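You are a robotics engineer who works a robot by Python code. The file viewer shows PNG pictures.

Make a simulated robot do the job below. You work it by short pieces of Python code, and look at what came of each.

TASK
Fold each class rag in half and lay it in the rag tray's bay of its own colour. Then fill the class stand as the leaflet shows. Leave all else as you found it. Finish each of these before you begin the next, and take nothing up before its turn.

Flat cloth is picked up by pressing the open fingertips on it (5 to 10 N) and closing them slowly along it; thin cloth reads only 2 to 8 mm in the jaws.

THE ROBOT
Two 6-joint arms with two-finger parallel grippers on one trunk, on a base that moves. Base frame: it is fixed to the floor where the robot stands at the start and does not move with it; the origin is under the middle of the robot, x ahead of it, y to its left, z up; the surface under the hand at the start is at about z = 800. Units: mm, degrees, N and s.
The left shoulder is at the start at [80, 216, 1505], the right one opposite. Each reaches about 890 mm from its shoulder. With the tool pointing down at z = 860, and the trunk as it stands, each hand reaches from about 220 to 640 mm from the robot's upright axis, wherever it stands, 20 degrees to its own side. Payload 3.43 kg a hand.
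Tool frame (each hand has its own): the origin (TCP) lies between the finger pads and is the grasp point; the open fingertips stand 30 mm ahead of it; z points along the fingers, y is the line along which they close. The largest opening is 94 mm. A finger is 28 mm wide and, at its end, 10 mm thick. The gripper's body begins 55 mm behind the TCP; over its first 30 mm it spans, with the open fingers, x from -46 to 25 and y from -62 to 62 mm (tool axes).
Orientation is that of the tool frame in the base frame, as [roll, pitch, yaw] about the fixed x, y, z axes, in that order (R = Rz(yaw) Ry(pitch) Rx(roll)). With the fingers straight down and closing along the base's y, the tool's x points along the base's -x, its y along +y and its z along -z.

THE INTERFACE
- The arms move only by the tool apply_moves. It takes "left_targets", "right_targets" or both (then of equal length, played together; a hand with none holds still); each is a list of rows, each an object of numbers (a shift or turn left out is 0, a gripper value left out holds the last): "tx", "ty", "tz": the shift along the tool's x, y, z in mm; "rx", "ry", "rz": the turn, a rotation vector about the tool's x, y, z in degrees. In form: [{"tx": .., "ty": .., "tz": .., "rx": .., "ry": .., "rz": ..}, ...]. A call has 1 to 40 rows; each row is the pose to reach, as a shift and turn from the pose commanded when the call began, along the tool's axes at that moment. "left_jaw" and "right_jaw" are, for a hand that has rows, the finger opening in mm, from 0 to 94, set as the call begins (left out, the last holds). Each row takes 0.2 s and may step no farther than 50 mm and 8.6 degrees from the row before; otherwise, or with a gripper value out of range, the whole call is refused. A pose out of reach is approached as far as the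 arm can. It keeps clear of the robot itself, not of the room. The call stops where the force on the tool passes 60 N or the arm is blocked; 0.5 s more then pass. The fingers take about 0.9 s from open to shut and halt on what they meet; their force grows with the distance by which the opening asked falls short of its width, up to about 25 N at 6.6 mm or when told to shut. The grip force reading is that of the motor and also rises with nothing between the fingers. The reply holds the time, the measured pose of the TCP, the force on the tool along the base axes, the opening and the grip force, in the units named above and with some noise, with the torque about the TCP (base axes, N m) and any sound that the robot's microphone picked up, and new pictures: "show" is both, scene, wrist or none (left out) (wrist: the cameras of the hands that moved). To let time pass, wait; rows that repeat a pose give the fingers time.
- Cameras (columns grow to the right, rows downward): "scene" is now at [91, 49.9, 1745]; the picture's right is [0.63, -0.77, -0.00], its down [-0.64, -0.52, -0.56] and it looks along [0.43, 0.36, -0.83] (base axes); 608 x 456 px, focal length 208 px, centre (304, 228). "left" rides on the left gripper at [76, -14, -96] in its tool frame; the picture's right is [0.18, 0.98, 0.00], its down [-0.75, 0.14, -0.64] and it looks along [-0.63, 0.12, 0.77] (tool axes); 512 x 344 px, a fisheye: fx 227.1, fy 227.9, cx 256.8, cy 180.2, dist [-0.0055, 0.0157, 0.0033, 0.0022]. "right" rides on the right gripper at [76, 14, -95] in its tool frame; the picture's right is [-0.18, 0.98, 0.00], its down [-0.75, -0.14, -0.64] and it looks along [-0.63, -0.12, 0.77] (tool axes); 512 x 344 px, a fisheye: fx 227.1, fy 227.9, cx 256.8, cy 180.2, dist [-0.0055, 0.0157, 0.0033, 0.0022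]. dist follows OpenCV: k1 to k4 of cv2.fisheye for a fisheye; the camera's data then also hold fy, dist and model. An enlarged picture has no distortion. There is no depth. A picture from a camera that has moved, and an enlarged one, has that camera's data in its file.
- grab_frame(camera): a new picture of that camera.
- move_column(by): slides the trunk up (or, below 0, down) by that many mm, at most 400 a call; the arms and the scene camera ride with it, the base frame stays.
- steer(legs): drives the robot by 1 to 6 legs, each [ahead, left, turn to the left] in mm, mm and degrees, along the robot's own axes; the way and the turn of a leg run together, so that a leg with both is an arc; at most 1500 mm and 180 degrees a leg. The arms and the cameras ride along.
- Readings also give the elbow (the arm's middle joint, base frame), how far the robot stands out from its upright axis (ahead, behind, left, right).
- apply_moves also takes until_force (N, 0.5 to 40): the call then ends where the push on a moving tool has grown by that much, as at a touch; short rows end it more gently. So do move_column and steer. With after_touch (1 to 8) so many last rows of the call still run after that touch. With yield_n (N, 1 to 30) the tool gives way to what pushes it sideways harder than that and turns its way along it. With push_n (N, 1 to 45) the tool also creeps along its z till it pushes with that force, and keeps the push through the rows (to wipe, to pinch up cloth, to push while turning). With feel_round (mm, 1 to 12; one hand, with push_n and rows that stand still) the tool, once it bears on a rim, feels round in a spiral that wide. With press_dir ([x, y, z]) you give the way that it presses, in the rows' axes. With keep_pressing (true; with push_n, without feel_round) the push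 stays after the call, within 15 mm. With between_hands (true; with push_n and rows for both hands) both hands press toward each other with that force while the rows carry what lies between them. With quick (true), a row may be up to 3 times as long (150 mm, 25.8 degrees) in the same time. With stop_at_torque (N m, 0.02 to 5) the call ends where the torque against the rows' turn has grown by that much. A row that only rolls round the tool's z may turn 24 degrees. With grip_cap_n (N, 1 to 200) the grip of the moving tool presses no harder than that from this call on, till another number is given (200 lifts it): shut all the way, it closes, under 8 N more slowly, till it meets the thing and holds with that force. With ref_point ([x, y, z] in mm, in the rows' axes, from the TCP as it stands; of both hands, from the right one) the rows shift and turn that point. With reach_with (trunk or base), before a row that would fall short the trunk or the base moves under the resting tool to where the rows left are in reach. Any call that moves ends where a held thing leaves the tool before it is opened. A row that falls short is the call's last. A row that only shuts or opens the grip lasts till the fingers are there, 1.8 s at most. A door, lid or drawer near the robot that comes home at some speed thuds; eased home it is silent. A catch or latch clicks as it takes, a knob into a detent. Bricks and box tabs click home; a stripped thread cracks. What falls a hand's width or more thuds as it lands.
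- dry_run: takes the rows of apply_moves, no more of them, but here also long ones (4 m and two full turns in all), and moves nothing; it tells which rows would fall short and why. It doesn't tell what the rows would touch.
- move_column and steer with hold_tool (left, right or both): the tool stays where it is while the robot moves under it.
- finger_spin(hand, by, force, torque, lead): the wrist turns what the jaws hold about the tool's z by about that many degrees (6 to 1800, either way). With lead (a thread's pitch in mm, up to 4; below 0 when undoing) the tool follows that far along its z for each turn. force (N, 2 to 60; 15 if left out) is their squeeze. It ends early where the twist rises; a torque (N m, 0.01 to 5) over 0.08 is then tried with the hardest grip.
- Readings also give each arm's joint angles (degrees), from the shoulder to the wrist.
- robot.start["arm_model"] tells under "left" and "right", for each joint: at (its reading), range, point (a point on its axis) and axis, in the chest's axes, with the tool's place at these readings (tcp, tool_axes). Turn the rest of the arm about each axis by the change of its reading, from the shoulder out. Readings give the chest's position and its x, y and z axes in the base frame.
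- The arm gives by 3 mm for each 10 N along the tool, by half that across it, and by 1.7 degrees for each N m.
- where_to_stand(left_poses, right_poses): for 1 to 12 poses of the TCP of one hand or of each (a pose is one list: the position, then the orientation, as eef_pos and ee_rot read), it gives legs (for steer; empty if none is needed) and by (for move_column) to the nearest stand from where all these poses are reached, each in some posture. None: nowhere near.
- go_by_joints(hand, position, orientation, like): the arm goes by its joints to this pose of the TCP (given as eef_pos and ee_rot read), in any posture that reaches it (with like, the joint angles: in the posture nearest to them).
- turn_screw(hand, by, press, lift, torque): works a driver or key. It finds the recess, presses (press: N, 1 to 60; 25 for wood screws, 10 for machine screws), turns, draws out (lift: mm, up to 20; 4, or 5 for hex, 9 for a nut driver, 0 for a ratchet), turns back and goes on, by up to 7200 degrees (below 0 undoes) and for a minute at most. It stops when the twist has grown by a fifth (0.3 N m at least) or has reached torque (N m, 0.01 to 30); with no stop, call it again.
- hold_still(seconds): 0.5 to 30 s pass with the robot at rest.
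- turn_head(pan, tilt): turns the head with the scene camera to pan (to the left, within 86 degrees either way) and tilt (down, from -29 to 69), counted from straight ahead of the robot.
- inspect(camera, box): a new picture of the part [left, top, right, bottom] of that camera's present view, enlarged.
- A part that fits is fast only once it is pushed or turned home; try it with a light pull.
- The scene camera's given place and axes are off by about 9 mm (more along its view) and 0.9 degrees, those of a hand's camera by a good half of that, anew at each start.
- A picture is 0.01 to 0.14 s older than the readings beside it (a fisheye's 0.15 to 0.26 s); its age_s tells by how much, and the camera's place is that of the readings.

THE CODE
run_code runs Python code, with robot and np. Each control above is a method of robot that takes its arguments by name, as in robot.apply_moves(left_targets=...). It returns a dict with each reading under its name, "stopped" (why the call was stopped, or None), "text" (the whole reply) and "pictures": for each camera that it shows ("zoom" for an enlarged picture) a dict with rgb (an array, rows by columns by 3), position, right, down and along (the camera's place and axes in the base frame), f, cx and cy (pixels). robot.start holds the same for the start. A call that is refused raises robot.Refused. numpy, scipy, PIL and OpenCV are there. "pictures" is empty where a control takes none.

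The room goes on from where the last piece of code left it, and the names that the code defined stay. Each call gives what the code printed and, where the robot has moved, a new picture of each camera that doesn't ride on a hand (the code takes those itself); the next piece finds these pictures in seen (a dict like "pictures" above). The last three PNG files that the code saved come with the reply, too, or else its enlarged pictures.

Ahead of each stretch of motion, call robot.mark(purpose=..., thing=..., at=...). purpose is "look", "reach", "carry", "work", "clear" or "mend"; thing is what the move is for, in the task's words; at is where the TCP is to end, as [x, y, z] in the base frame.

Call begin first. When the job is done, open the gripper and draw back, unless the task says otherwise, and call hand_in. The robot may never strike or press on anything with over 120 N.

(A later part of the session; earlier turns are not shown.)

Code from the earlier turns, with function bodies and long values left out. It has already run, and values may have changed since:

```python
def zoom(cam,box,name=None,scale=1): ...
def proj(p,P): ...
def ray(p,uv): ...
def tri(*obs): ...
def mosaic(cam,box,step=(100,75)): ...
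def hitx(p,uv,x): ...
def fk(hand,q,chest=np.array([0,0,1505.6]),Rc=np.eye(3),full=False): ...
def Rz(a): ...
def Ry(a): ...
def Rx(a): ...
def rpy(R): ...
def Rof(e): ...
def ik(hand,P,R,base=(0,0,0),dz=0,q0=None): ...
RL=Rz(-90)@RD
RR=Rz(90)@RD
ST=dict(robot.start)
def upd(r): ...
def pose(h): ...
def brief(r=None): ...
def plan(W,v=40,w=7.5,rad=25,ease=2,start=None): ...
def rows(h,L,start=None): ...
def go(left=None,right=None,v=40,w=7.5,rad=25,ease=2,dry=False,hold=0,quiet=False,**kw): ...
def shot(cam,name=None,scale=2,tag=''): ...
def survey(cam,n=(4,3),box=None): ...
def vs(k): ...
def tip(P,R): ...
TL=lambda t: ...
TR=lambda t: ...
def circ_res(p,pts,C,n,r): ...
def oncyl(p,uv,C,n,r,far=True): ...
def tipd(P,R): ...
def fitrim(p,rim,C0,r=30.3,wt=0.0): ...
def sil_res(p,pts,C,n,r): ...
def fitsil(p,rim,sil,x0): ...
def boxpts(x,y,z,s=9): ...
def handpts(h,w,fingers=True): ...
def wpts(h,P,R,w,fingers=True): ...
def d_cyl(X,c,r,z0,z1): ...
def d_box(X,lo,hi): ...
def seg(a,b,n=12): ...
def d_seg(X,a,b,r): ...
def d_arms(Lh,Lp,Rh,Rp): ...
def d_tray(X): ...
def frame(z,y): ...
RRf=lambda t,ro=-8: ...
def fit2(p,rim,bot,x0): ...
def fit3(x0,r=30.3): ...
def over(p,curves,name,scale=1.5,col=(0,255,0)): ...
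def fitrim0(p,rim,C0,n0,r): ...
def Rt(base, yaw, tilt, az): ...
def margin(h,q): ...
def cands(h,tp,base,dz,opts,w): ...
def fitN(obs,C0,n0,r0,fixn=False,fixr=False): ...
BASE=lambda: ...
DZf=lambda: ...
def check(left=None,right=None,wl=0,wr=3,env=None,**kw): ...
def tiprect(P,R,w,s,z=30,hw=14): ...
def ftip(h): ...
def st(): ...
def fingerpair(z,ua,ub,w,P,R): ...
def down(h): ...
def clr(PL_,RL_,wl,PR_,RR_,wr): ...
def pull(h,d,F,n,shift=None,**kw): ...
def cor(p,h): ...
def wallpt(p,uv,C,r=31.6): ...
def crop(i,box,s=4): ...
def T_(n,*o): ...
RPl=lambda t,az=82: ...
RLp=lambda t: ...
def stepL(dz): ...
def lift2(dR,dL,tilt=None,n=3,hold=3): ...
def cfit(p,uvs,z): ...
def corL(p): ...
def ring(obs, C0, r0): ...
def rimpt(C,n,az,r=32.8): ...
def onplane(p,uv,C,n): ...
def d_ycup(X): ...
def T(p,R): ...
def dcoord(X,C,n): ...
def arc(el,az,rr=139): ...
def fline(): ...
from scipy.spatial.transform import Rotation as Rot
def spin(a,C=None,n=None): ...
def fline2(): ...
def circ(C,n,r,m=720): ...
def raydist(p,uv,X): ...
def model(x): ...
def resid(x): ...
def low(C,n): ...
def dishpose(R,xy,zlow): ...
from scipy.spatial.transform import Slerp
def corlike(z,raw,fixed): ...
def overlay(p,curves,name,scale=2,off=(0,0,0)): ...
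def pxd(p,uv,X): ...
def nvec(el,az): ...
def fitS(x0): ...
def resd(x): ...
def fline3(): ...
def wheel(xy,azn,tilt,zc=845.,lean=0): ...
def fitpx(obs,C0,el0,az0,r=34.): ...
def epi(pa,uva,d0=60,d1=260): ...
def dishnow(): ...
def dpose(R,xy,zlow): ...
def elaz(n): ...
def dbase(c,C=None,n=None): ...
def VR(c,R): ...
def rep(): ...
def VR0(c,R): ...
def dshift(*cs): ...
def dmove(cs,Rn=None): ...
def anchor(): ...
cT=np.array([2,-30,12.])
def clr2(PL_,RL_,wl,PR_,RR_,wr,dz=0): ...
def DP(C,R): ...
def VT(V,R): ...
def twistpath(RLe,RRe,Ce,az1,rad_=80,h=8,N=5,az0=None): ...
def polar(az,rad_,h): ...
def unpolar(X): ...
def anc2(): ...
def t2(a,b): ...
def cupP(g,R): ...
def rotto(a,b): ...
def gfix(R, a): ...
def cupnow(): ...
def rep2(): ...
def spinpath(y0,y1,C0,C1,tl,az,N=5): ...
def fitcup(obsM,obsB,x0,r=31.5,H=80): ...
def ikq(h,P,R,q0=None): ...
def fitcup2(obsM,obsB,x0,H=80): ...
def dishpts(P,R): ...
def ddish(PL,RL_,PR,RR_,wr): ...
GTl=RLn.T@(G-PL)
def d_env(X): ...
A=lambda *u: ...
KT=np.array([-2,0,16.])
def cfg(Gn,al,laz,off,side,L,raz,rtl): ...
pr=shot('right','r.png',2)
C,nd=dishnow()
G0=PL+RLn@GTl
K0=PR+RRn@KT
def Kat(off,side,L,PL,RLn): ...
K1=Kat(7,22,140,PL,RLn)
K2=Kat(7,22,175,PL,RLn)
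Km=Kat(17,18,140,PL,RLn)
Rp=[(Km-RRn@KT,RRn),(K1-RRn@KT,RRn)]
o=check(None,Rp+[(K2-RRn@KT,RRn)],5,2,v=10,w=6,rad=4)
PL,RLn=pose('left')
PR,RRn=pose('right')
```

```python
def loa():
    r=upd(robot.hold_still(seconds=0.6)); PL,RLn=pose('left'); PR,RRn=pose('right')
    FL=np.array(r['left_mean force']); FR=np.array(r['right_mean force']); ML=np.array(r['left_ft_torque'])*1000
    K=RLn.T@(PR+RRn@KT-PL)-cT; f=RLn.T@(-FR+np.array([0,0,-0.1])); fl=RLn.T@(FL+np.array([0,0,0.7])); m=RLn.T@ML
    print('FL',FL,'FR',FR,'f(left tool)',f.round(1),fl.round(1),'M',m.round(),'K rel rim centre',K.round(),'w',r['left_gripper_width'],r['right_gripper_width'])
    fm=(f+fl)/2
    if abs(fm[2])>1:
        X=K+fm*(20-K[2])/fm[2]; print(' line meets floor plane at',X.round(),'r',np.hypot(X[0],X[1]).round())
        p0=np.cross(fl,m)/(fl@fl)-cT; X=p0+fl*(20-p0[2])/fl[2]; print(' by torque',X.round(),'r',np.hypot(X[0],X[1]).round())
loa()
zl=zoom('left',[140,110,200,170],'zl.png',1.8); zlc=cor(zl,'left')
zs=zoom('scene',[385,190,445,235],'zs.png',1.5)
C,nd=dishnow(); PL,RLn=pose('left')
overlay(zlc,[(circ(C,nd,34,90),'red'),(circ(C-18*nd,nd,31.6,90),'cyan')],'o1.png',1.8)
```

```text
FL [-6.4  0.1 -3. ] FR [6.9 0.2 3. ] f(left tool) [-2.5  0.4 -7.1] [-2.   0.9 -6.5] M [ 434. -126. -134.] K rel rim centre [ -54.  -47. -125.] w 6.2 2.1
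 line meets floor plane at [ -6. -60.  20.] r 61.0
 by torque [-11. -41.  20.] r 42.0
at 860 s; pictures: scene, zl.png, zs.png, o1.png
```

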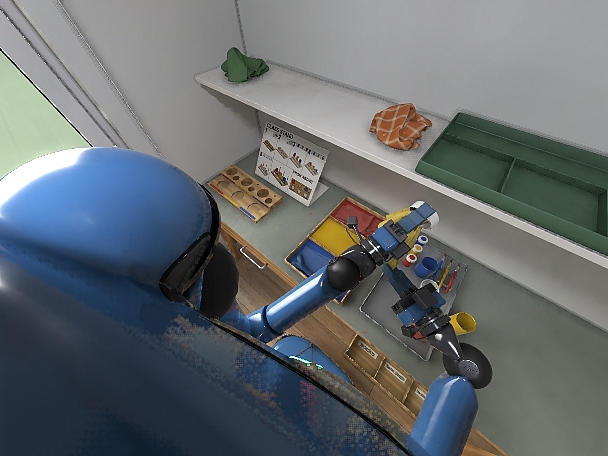

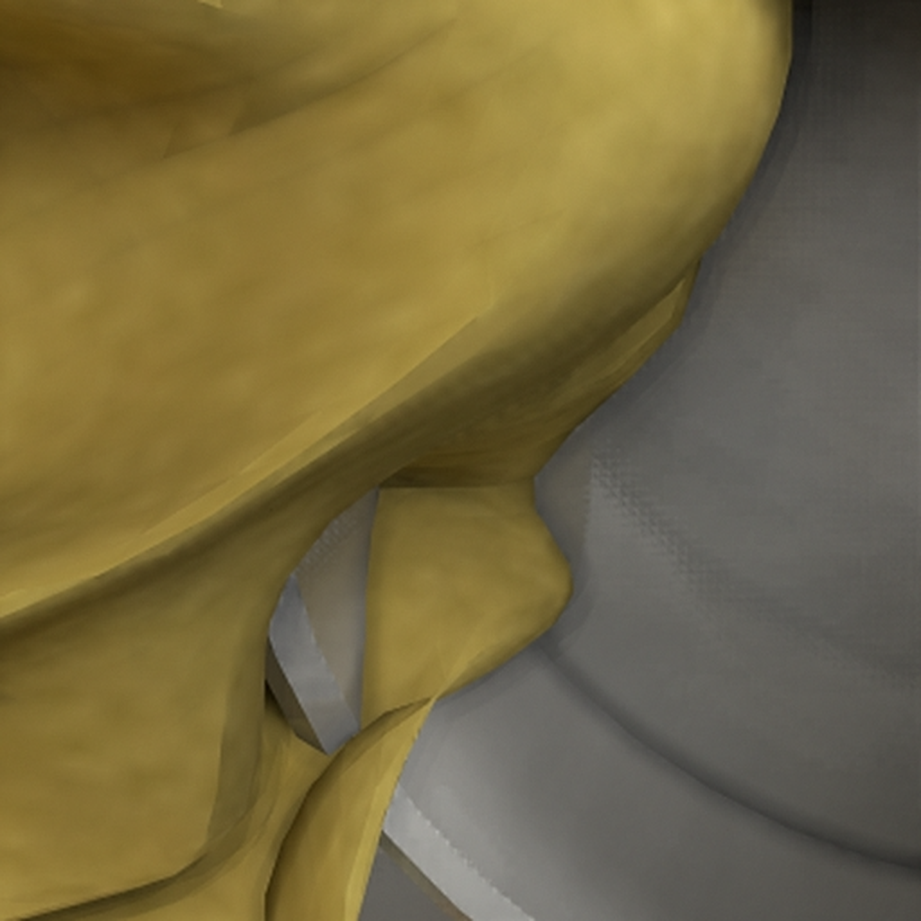

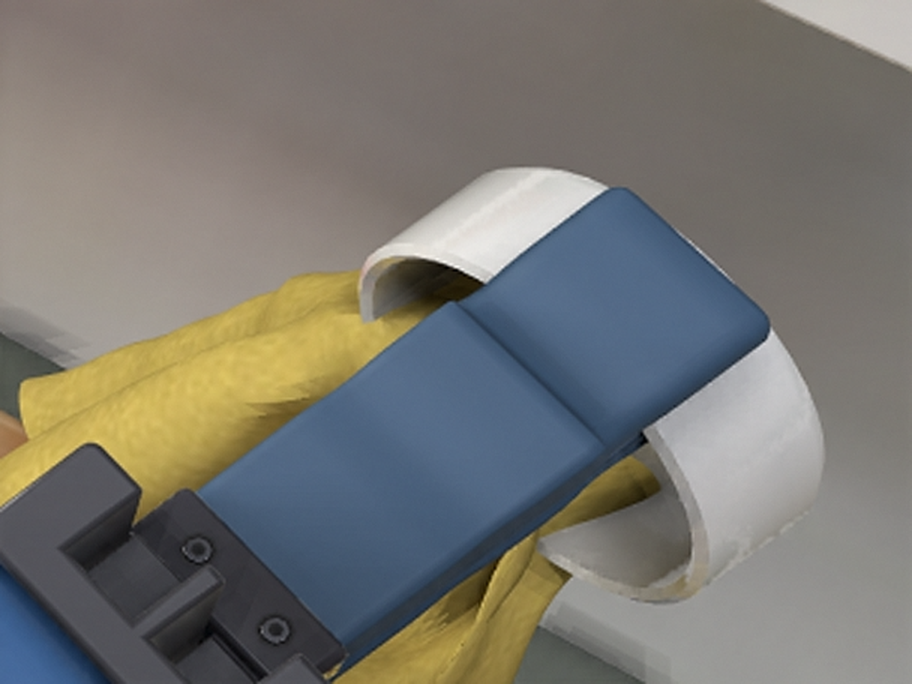

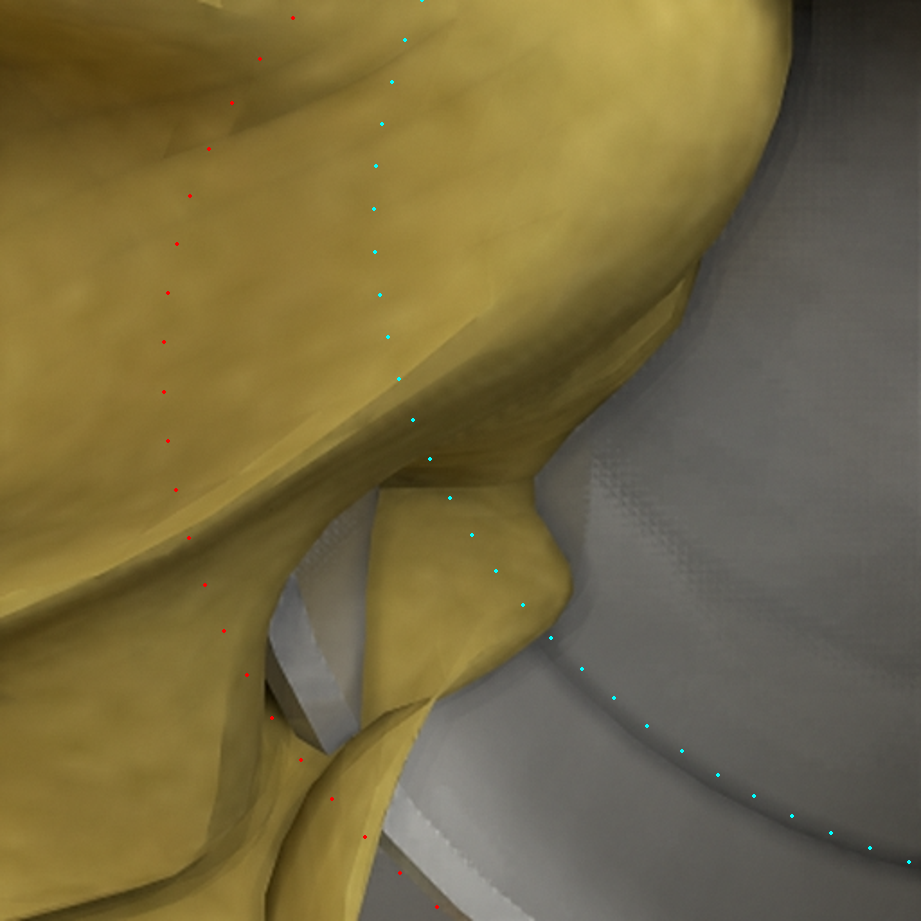

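```python
AT=cT+np.array([-10,-30,20.])
PL,RLn=pose('left'); PR,RRn=pose('right'); A0=PL+RLn@AT; K0=PR+RRn@KT; LA=np.linalg.norm(K0-A0); print(LA)
def dirL(off,phi): # off from axis, phi = azimuth from the bottom toward the far (-x) side
    o_,p_=np.radians([off,phi]); return np.array([-np.sin(o_)*np.sin(p_),-np.sin(o_)*np.cos(p_),-np.cos(o_)])
d0=RLn.T@(K0-A0)/LA; print(np.degrees(np.arccos(-d0[2])),np.degrees(np.arctan2(-d0[0],-d0[1])))
Lp=[];Rp=[]
for al,off,phi in ((24,30,42),(19,45,30),(13,62,22),(8,80,20)):
    Rl=Rt(RL,-28,90+al,-20); Lp.append((A0-Rl@AT,Rl)); K=A0+(LA+6)*(Rl@dirL(off,phi)); Rp.append((K-RRn@KT,RRn)); print(K.round())
o=check(Lp,Rp,5,2,v=10,w=4,rad=8)
assert o[:,3:].min()>-1 and o[:,2].min()>10 and o[:,:2].min()>15
robot.mark(purpose='mend',thing='yellow rag caught in the dish',at=[float(x) for x in Rp[-1][0]])
r=go(Lp,Rp,v=10,w=4,rad=8,quiet=True); st(); loa()
pl=shot('left','l.png',2); zl=zoom('left',[120,50,240,170],'zl.png',1.8); pr=shot('right','r.png',2)
```

```text
152.17055648067753
18.173217838661184 69.15653724728526
[ 419. -130. 1138.]
[ 445. -137. 1120.]
[ 476. -140. 1105.]
[ 510. -151. 1099.]
rows 16 min envL,envR,arms,-ikL,-ikR [ 76. 126.  19.  -0.  -0.] at [15 15  0 15 15]
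t 863.5 None | L tip [ 519.  -119.6 1308.9] F [0.7, -3.5, -15.9] w 5.3 | R tip [ 514.  -137.3 1100.9] F [0.9, 4.3, 15.7] w 2.0
FL [  0.3  -3.5 -15.3] FR [ 0.   3.6 14.8] f(left tool) [ -5.5 -14.3  -0.9] [ -5.2 -14.   -0.6] M [ 257.  -63. -100.] K rel rim centre [ -63. -167.  -10.] w 5.3 2.0
at 865 s; pictures: scene, l.png, zl.png, r.png
```

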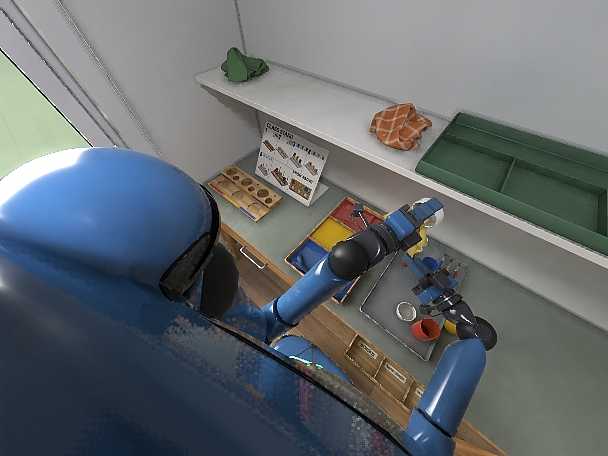

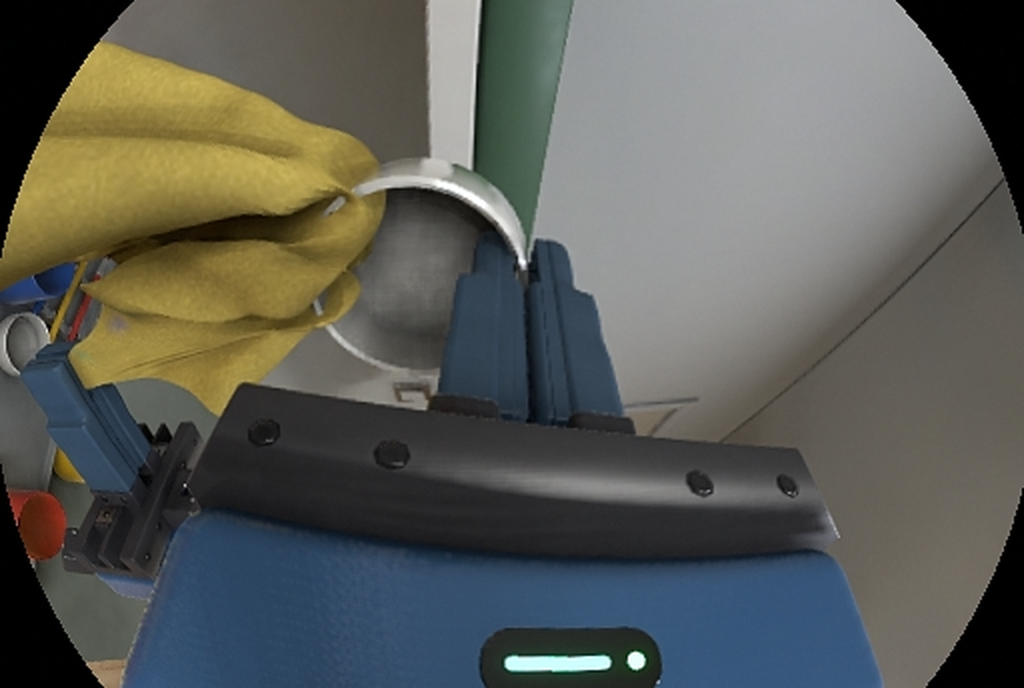

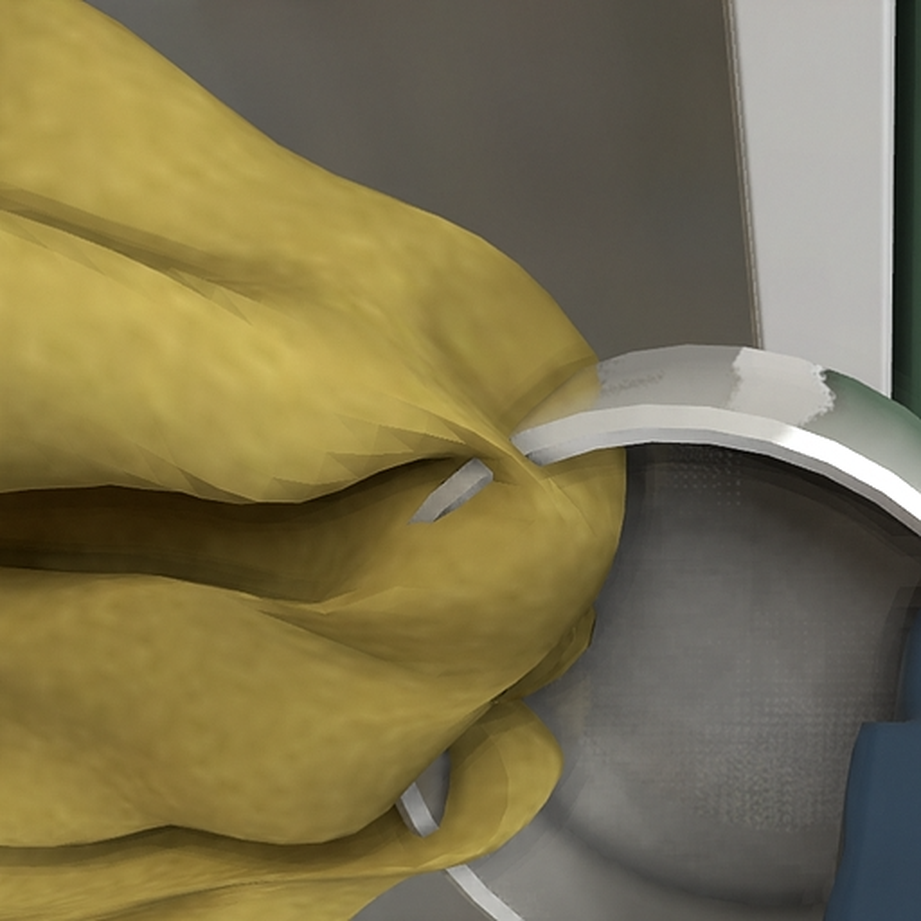

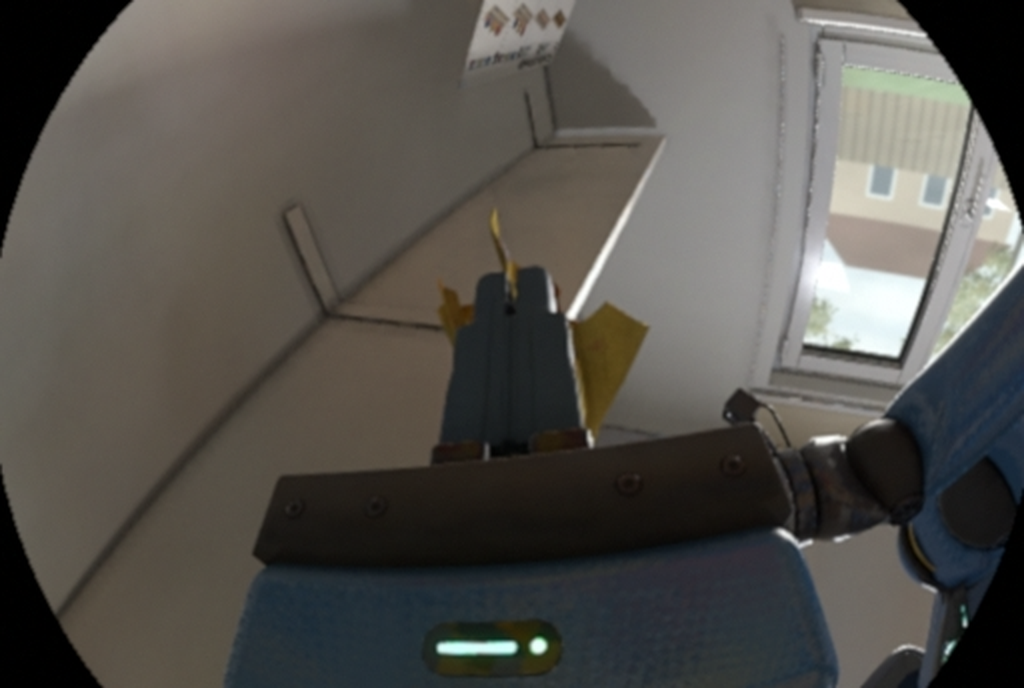

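```python
ET=cT+np.array([-14,-24,5.])
PL,RLn=pose('left'); PR,RRn=pose('right'); E0=PL+RLn@ET; K0=PR+RRn@KT; LE=np.linalg.norm(K0-E0); print(LE,E0,K0)
zlc=cor(zl,'left'); d=RLn.T@ray(zlc,np.array([560,765])/1.8); o_=RLn.T@(np.array(zlc['position'])-PL)-cT
print([(o_+d*(z-o_[2])/d[2]).round() for z in (0,5,10,15,18)])
E1=E0+np.array([-5,0,-45.])
Rl1=Rt(RL,-62,84,-54); Rr1=Rt(RR,-28,88,62)@Rz(-72)
sl=Slerp([0,1],Rot.from_matrix([RLn,Rl1])); sr=Slerp([0,1],Rot.from_matrix([RRn,Rr1]))
Lp=[];Rp=[]
for s,dl in ((0.15,-8),(0.55,-10),(1,-10)):
    Rl=sl(s).as_matrix(); Rr=sr(s).as_matrix(); Es=E0+(E1-E0)*s; K=Es+(LE+dl)*(Rl@dirL(84,20))
    Lp.append((Es-Rl@ET,Rl)); Rp.append((K-Rr@KT,Rr)); print(K.round())
print(Rr1.round(2), ikq('right',*Rp[-1]),ikq('left',*Lp[-1]))
o=check(Lp,Rp,5,2,v=15,w=7,rad=6)
assert o[:,3:].min()>-1 and o[:,2].min()>10 and o[:,:2].min()>15
robot.mark(purpose='mend',thing='yellow rag caught in the dish',at=[float(x) for x in Rp[-1][0]])
r=go(Lp,Rp,v=15,w=7,rad=6,quiet=True); st()
pl=shot('left','l.png',2); pr=shot('right','r.png',2); print(proj(pr,dishnow()[0]))
```

```text
152.13504856227658 [ 512.7 -121.9 1252.5] [ 508.5 -150.2 1103. ]
[array([ -1., -13.,   0.]), array([ -4., -15.,   5.]), array([ -8., -16.,  10.]), array([-11., -18.,  15.]), array([-13., -19.,  18.])]
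[ 500. -147. 1104.]
[ 482. -134. 1089.]
[ 467. -116. 1072.]
[[ 0.8 -0.3  0.5]
 [-0.5  0.1  0.9]
 [-0.3 -0.9 -0. ]] (array([ -11.,  -10.,    0.,  111.,   80.,  -52., -148.]), 0.0) (array([  -2.,    6.,    0.,  134.,   56.,  -72., -130.]), 0.0)
rows 13 min envL,envR,arms,-ikL,-ikR [ 65. 120. 122.  -0.  -0.] at [12  6 10  4 12]
t 868.2 None | L tip [ 521.4 -132.7 1262. ] F [-6.2, 0.5, -16.3] w 5.3 | R tip [ 476.9 -105.2 1071.9] F [6.4, -1.0, 15.5] w 5.5
[ 93.  192.5]
at 869 s; pictures: scene, l.png, r.png
```

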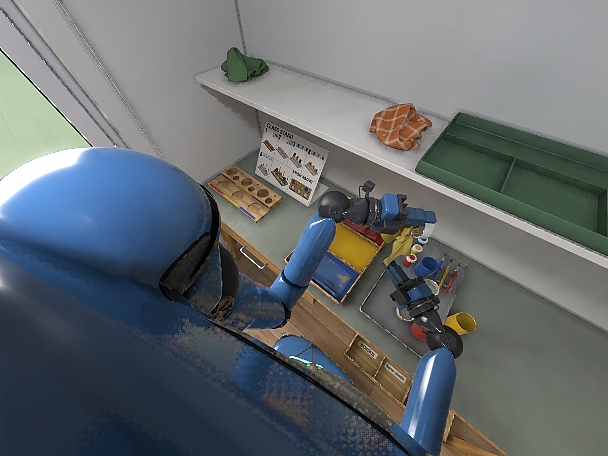

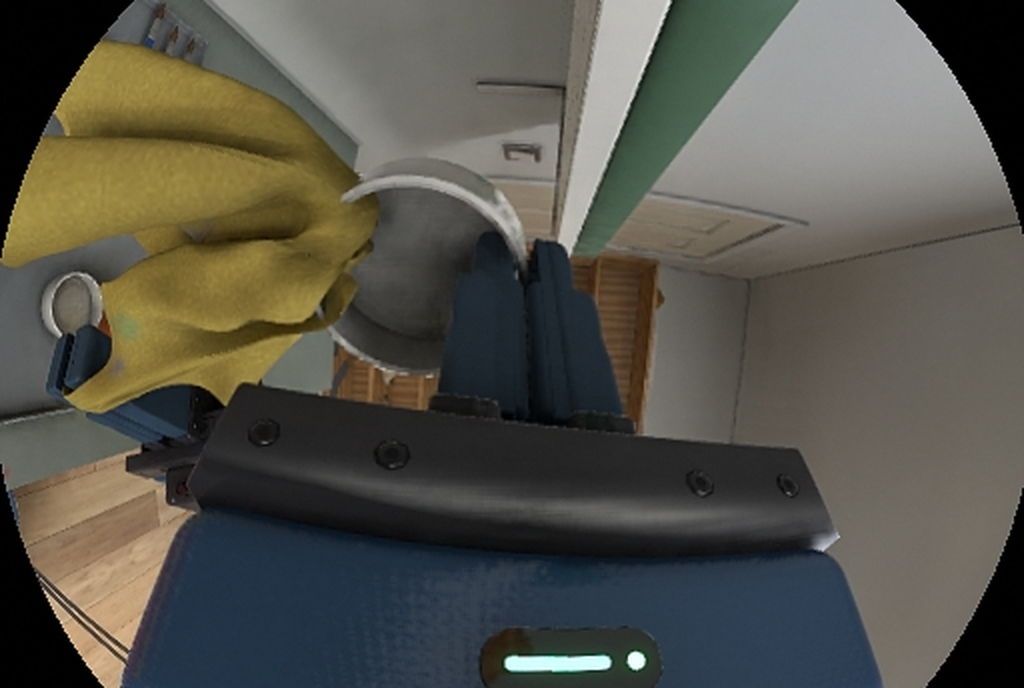

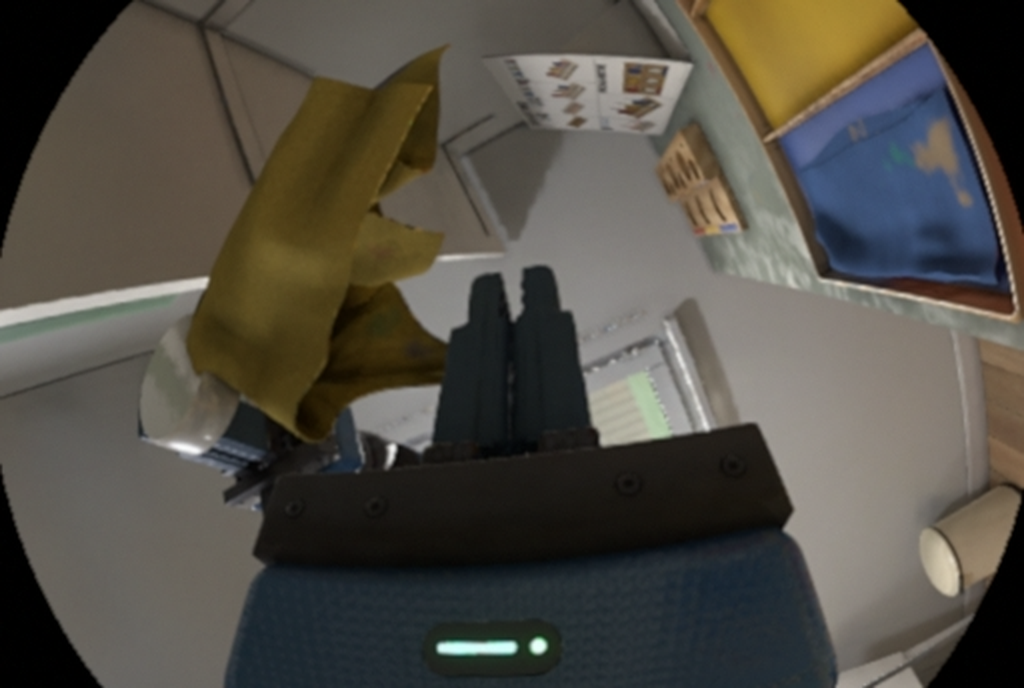

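```python
zr=zoom('right',[58,140,138,230],'zr.png',1.8); zrc=cor(zr,'right')
PR,RRn=pose('right'); F=np.array(ST['right_wrist_force']); F/=np.linalg.norm(F)
r=go(None,[(PR+F*20,RRn)],v=10,ease=1,quiet=True); st()
zr2=zoom('right',[50,130,140,230],'zr2.png',1.8); zr2c=cor(zr2,'right')
zl=zoom('left',[140,70,230,170],'zl.png',1.8); zlc=cor(zl,'left')
```

```text
t 869.5 None | L tip [ 523.2 -133.1 1267.4] F [-2.5, 0.8, -6.3] w 5.2 | R tip [ 482.1 -105.2 1086.8] F [2.3, -1.1, 6.3] w 3.8
at 870 s; pictures: scene, zr.png, zr2.png, zl.png
```

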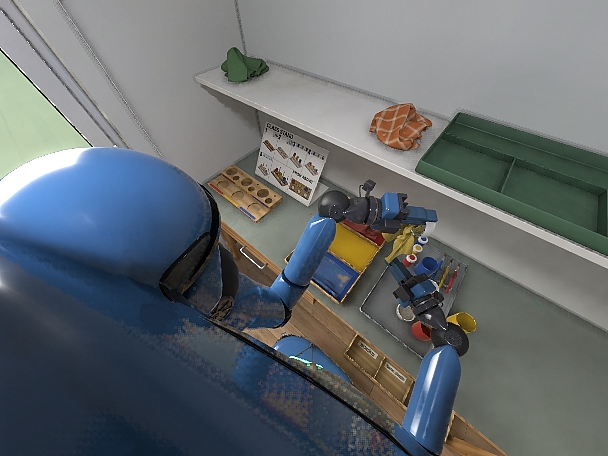

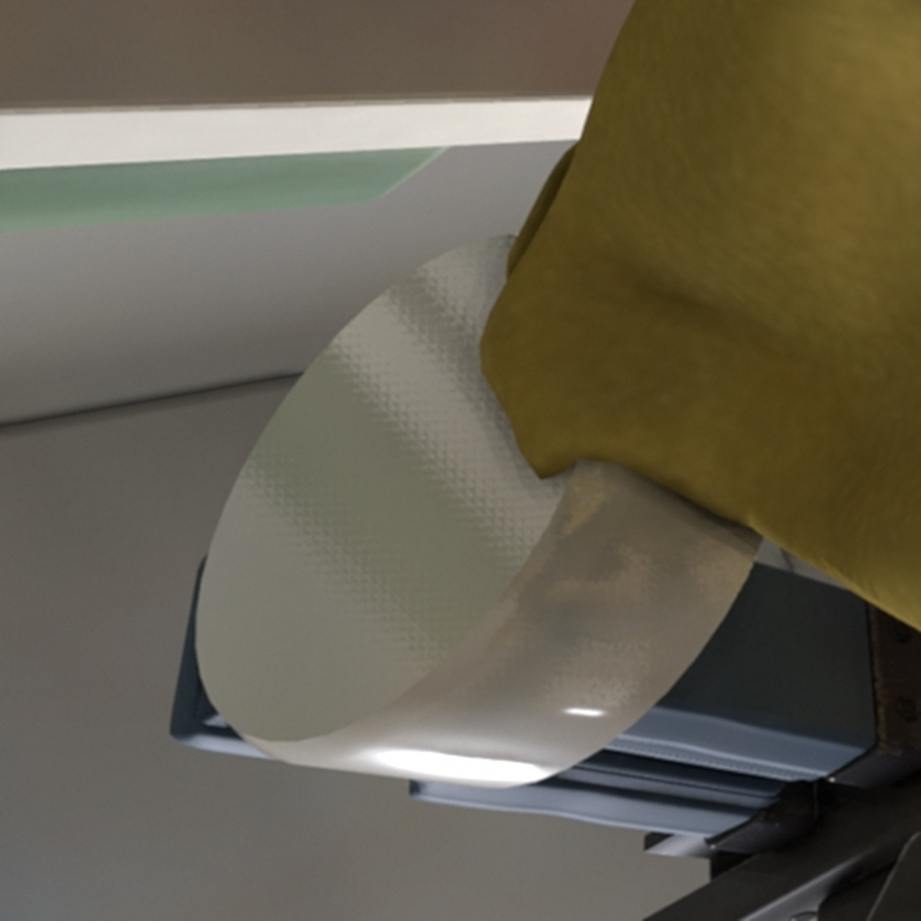

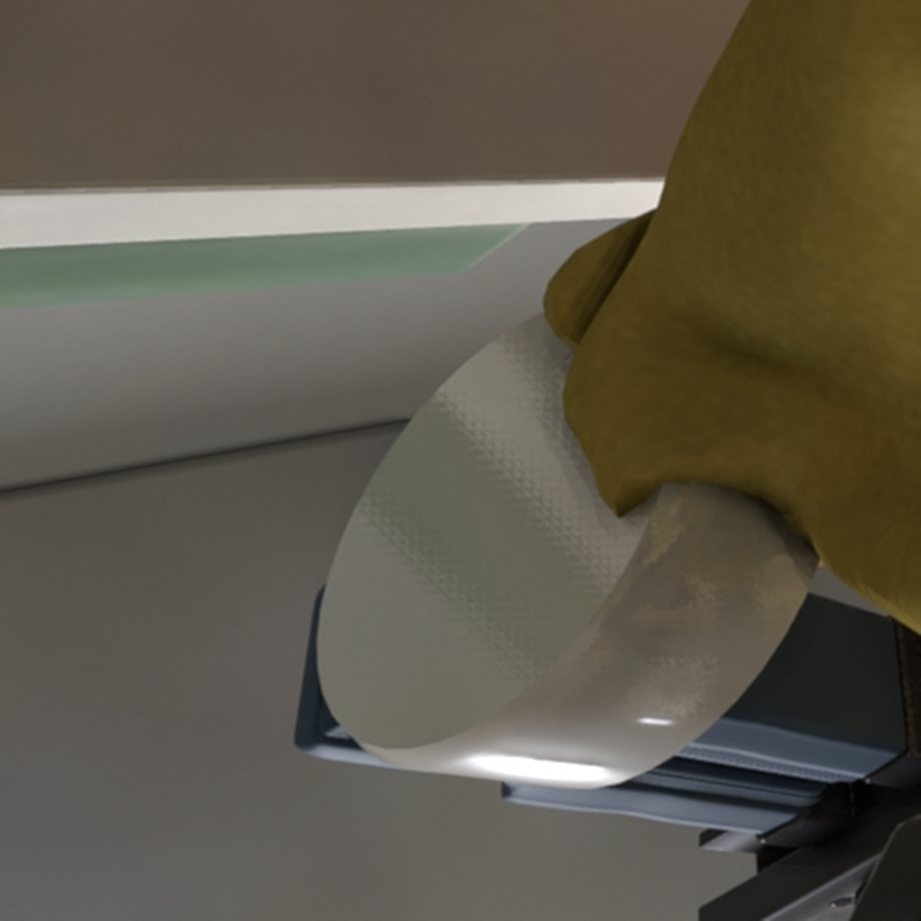

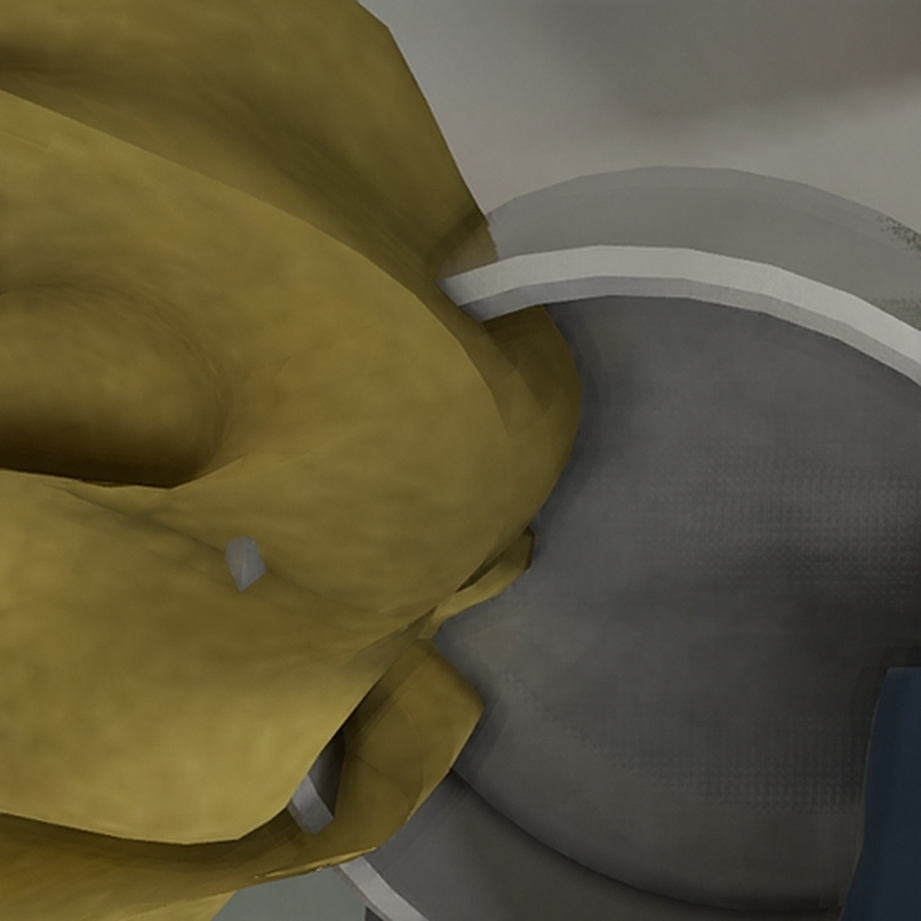

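```python
ET=cT+np.array([-10,-26,12.])
PL,RLn=pose('left'); PR,RRn=pose('right'); E0=PL+RLn@ET; K0=PR+RRn@KT; LE=np.linalg.norm(K0-E0); print(LE,E0,K0)
def offphi():
    PL,RLn=pose('left'); PR,RRn=pose('right'); d=RLn.T@(PR+RRn@KT-PL)-ET; L=np.linalg.norm(d)
    return round(L,1),round(np.degrees(np.arccos(-d[2]/L))),round(np.degrees(np.arctan2(-d[0],-d[1])))
print(offphi())
# map the points seen behind the floor
def tofloor(p,uv,z):
    PL,RLn=pose('left'); d=RLn.T@ray(p,uv); o_=RLn.T@(np.array(p['position'])-PL)-cT; return (o_+d*(z-o_[2])/d[2]).round()
print('back rim',[tofloor(zr2c,np.array(u)/1.8,21) for u in ((320,640),(400,747),(540,675),(645,520),(540,315),(420,415))])
print('behind',[tofloor(zr2c,np.array(u)/1.8,22) for u in ((620,517),(590,465),(565,400),(578,348),(545,300))])
for al in (-6,20,35,50):
    Rl=Rot.from_rotvec(RLn[:,0]*np.radians(al+6)).as_matrix()@RLn
    print(al,Rl[:,2].round(2),clr(E0-Rl@ET,Rl,5,PR,RRn,4),ikq('left',E0-Rl@ET,Rl)[0])
```

```text
131.03783195093135 [ 516.9 -123.6 1211.7] [ 473.8 -116.5 1088.1]
(np.float64(131.0), 82, 22)
back rim [array([-10.,  17.,  21.]), array([-34.,   0.,  21.]), array([-36., -21.,  21.]), array([-24., -37.,  21.]), array([ 22., -18.,  21.]), array([18.,  3., 21.])]
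behind [array([-22., -34.,  22.]), array([-11., -29.,  22.]), array([  2., -25.,  22.]), array([ 10., -27.,  22.]), array([ 23., -20.,  22.])]
-6 [ 0.6 -0.8 -0.1] {'ik': (0, 0), 'elbow': (135, 113), 'env': (64, 153), 'arms': 112, 'zmin': (1211, 1025)} [  -2.    6.    0.  135.   56.  -72. -130.]
20 [ 0.6 -0.7 -0.5] {'ik': (0, 0), 'elbow': (134, 113), 'env': (47, 153), 'arms': 119, 'zmin': (1244, 1025)} [ -11.   23.    0.  134.   33. -102. -115.]
35 [ 0.5 -0.5 -0.7] {'ik': (7, 0), 'elbow': (128, 113), 'env': (32, 153), 'arms': 113, 'zmin': (1236, 1025)} [ -17.   30.    0.  128.   22. -115. -114.]
50 [ 0.4 -0.3 -0.9] {'ik': (51, 0), 'elbow': (118, 113), 'env': (14, 153), 'arms': 106, 'zmin': (1226, 1025)} [ -22.   33.    0.  118.   11. -115. -117.]
at 870 s; pictures: none, as the robot has not moved
```

```python
PL,RLn=pose('left'); PR,RRn=pose('right'); C,nd=dishnow()
def LP(x,y,z): 
    PL,RLn=pose('left'); return PL+RLn@(cT+np.array([x,y,z],float))
xl=RLn[:,0]; print(elaz(xl), LP(0,-34,10))
Rb=Rt(RR,36-90,88,36)
tpre=LP(-72,-92,10)
Rp=[T((ftip('right')+tpre)/2+np.array([-8,-8,0]),Slerp([0,1],Rot.from_matrix([RRn,Rb]))(0.55).as_matrix()),T(tpre,Rb)]
print(tpre,ikq('right',*Rp[-1]))
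o=check(None,Rp,5,4,v=15,w=8,rad=10)
assert o[:,3:].min()>-1 and o[:,2].min()>10 and o[:,:2].min()>15
robot.mark(purpose='mend',thing='yellow rag caught in the dish',at=[float(x) for x in Rp[-1][0]])
r=go(None,Rp,v=15,w=8,rad=10,quiet=True); st()
r=upd(robot.apply_moves(right_targets=[{}],right_jaw=92)); st()
pl=shot('left','l.png',2); pr=shot('right','r.png',2); zs=zoom('scene',[370,195,450,255],'zs.png',1.5)
```

```text
[ 9. 35.] [ 524.3 -114.9 1205.5]
[ 470.  -146.5 1137.7] (array([-22., -21.,   0., 131.,  33., -26., -31.]), 0.0)
rows 12 min envL,envR,arms,-ikL,-ikR [ 64. 138.  91.  -0.  -0.] at [ 0  3 11  0  4]
t 872.6 None | L tip [ 523.6 -133.3 1267.7] F [-0.1, 0.1, 0.2] w 5.2 | R tip [ 470.9 -145.9 1134.4] F [0.4, -0.1, 0.3] w 2.1
t 873.9 None | L tip [ 523.7 -133.3 1267.7] F [-1.1, -0.6, -0.9] w 5.2 | R tip [ 470.8 -146.2 1133.8] F [0.6, -0.1, -0.1] w 92.0
at 875 s; pictures: scene, l.png, r.png, zs.png
```

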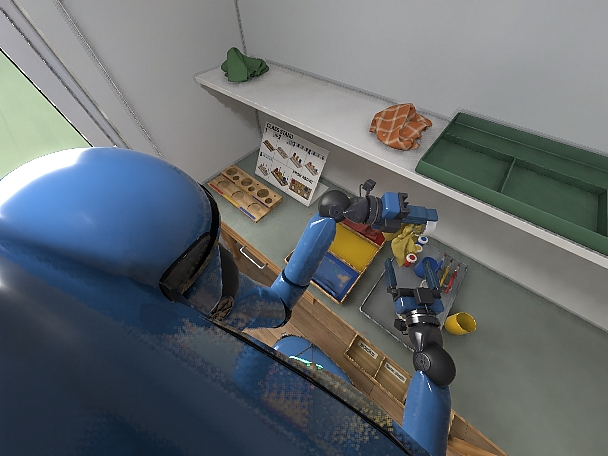

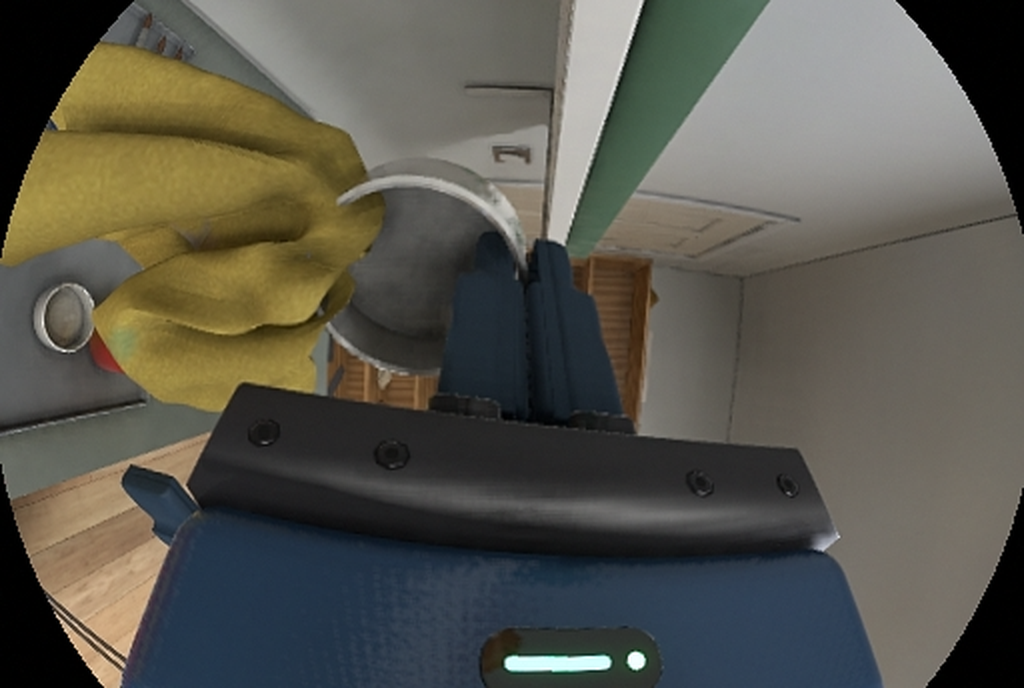

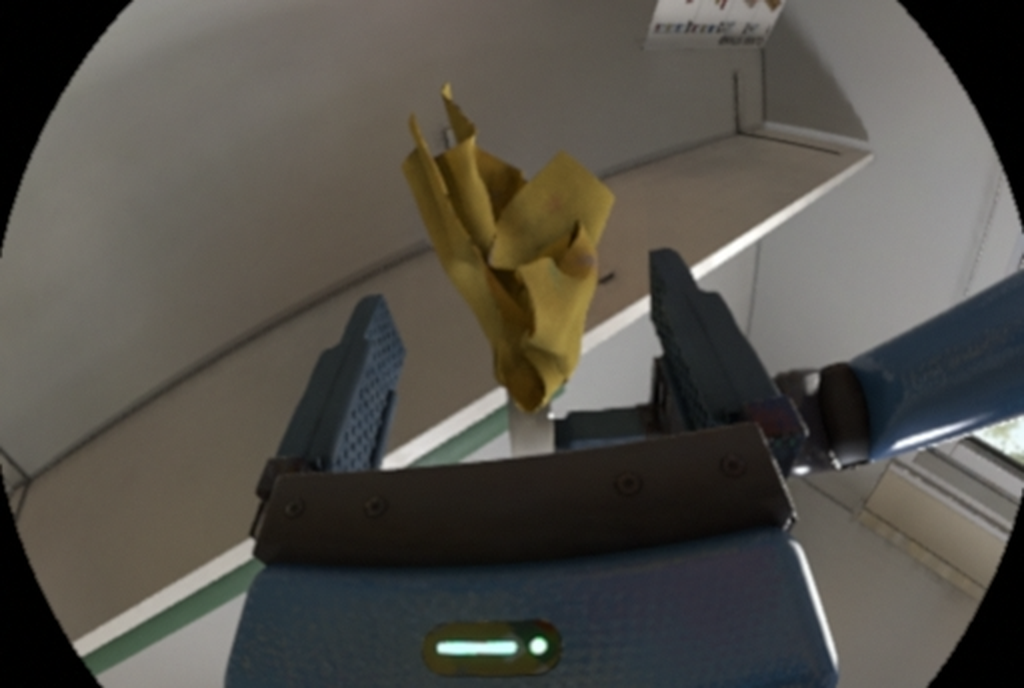

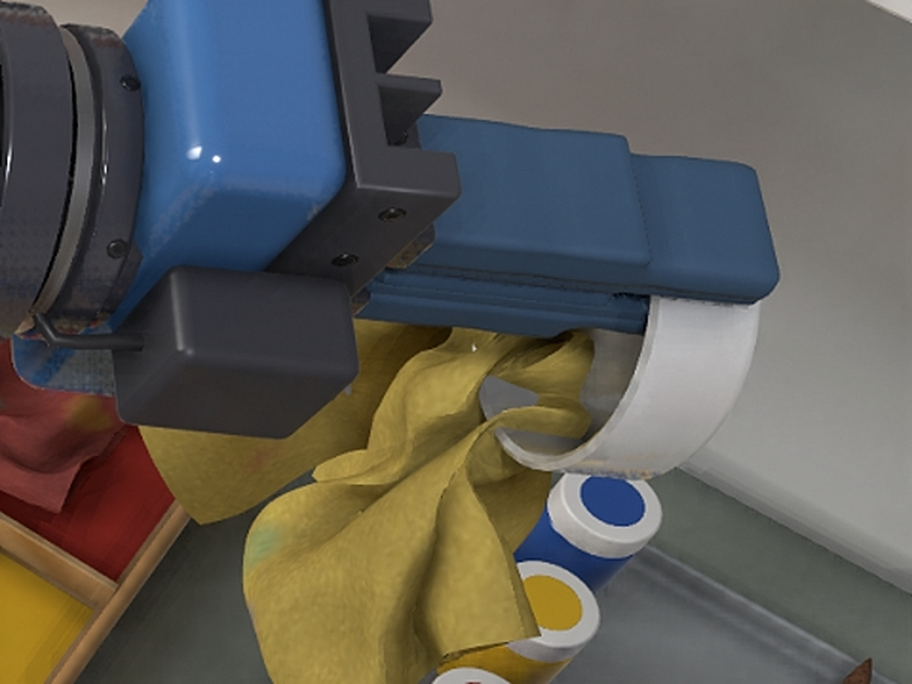

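```python
zr=zoom('right',[185,70,345,230],'zr.png',1.8); zrc=cor(zr,'right')
zs=zoom('scene',[385,210,445,275],'zs.png',1.5)
pts=[(np.array([LP(0,y,z) for y in (-34,-54,-74,-94,-114) for z in (-30,-10,10,30,50)]),'red')]
overlay(zrc,pts+[(circ(*dishnow(),34,60),'cyan')],'o1.png',1.8)
```

```text
at 876 s; pictures: zr.png, zs.png, o1.png
```

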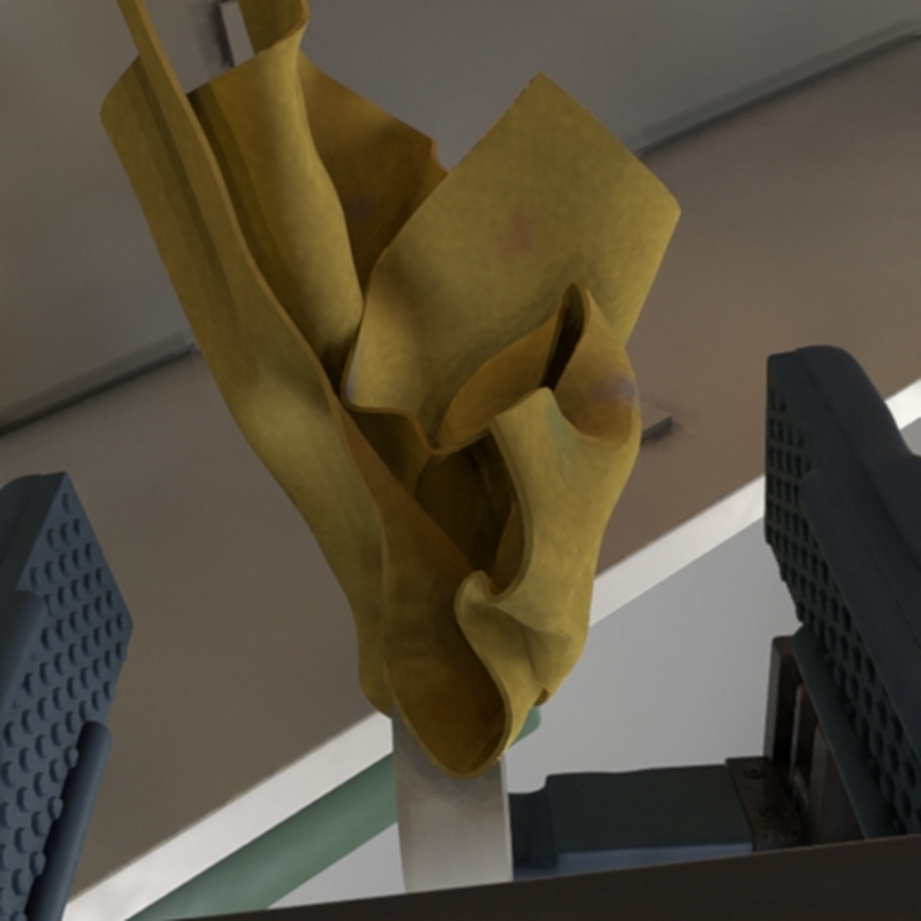

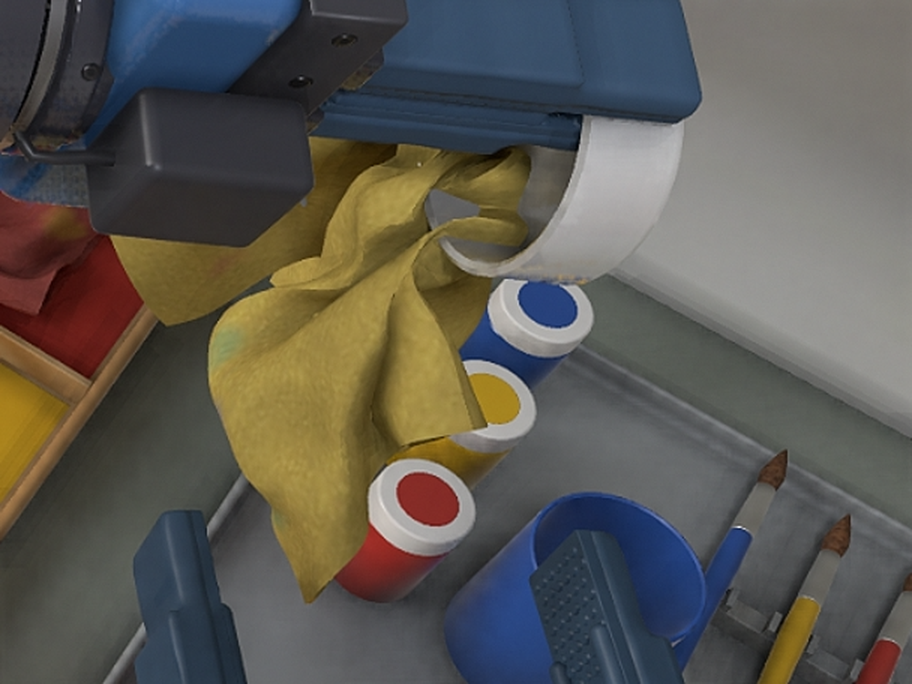

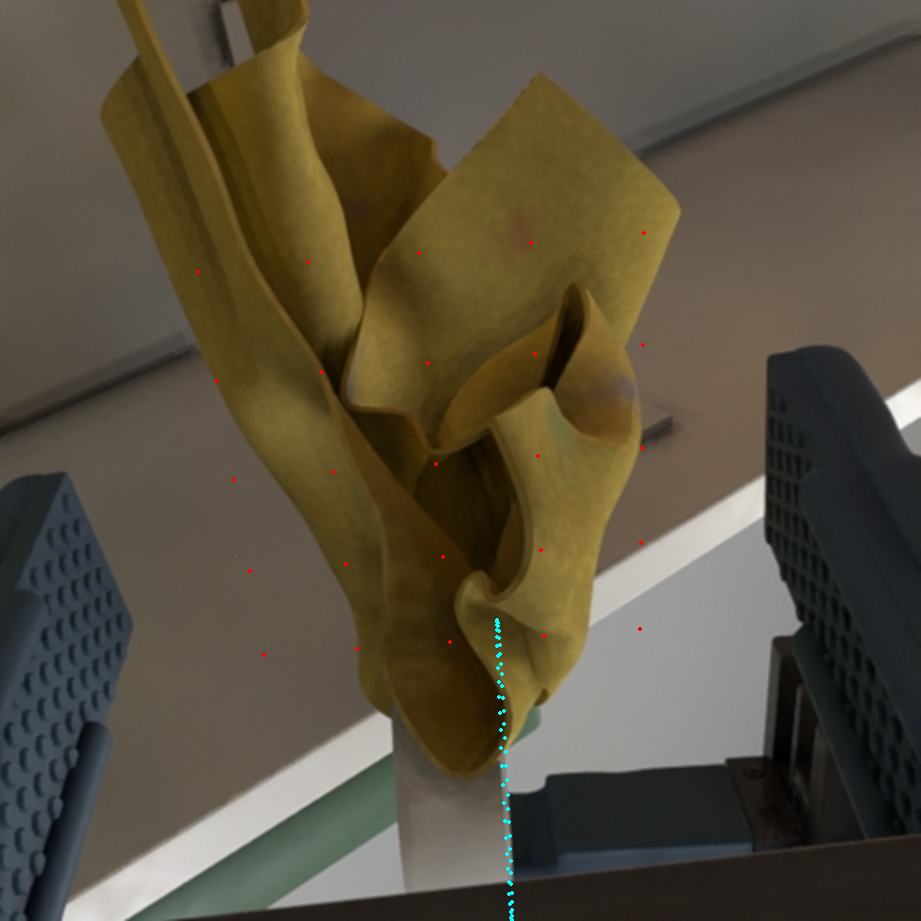

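```python
PR,RRn=pose('right')
Rp=[T(LP(-66,-99,34),RRn),T(LP(12,-100,38),RRn)]
o=check(None,Rp,5,38,v=16,w=8,rad=8)
assert o[:,3:].min()>-1 and o[:,2].min()>10 and o[:,:2].min()>15
robot.mark(purpose='mend',thing='yellow rag caught in the dish',at=[float(x) for x in Rp[-1][0]])
r=go(None,Rp,v=14,w=8,rad=8,right_jaw=38,quiet=True); st()
zr=zoom('right',[180,60,360,240],'zr.png',1.8); zrc=cor(zr,'right'); pl=shot('left','l.png',2)
```

```text
rows 9 min envL,envR,arms,-ikL,-ikR [ 63. 117.  68.  -0.  -0.] at [0 8 8 0 8]
t 878.1 None | L tip [ 523.8 -133.3 1267.6] F [-0.8, 0.1, -0.8] w 5.3 | R tip [ 556.1 -120.8 1139.8] F [-0.7, -0.2, -0.2] w 37.6
at 878 s; pictures: scene, zr.png, l.png
```

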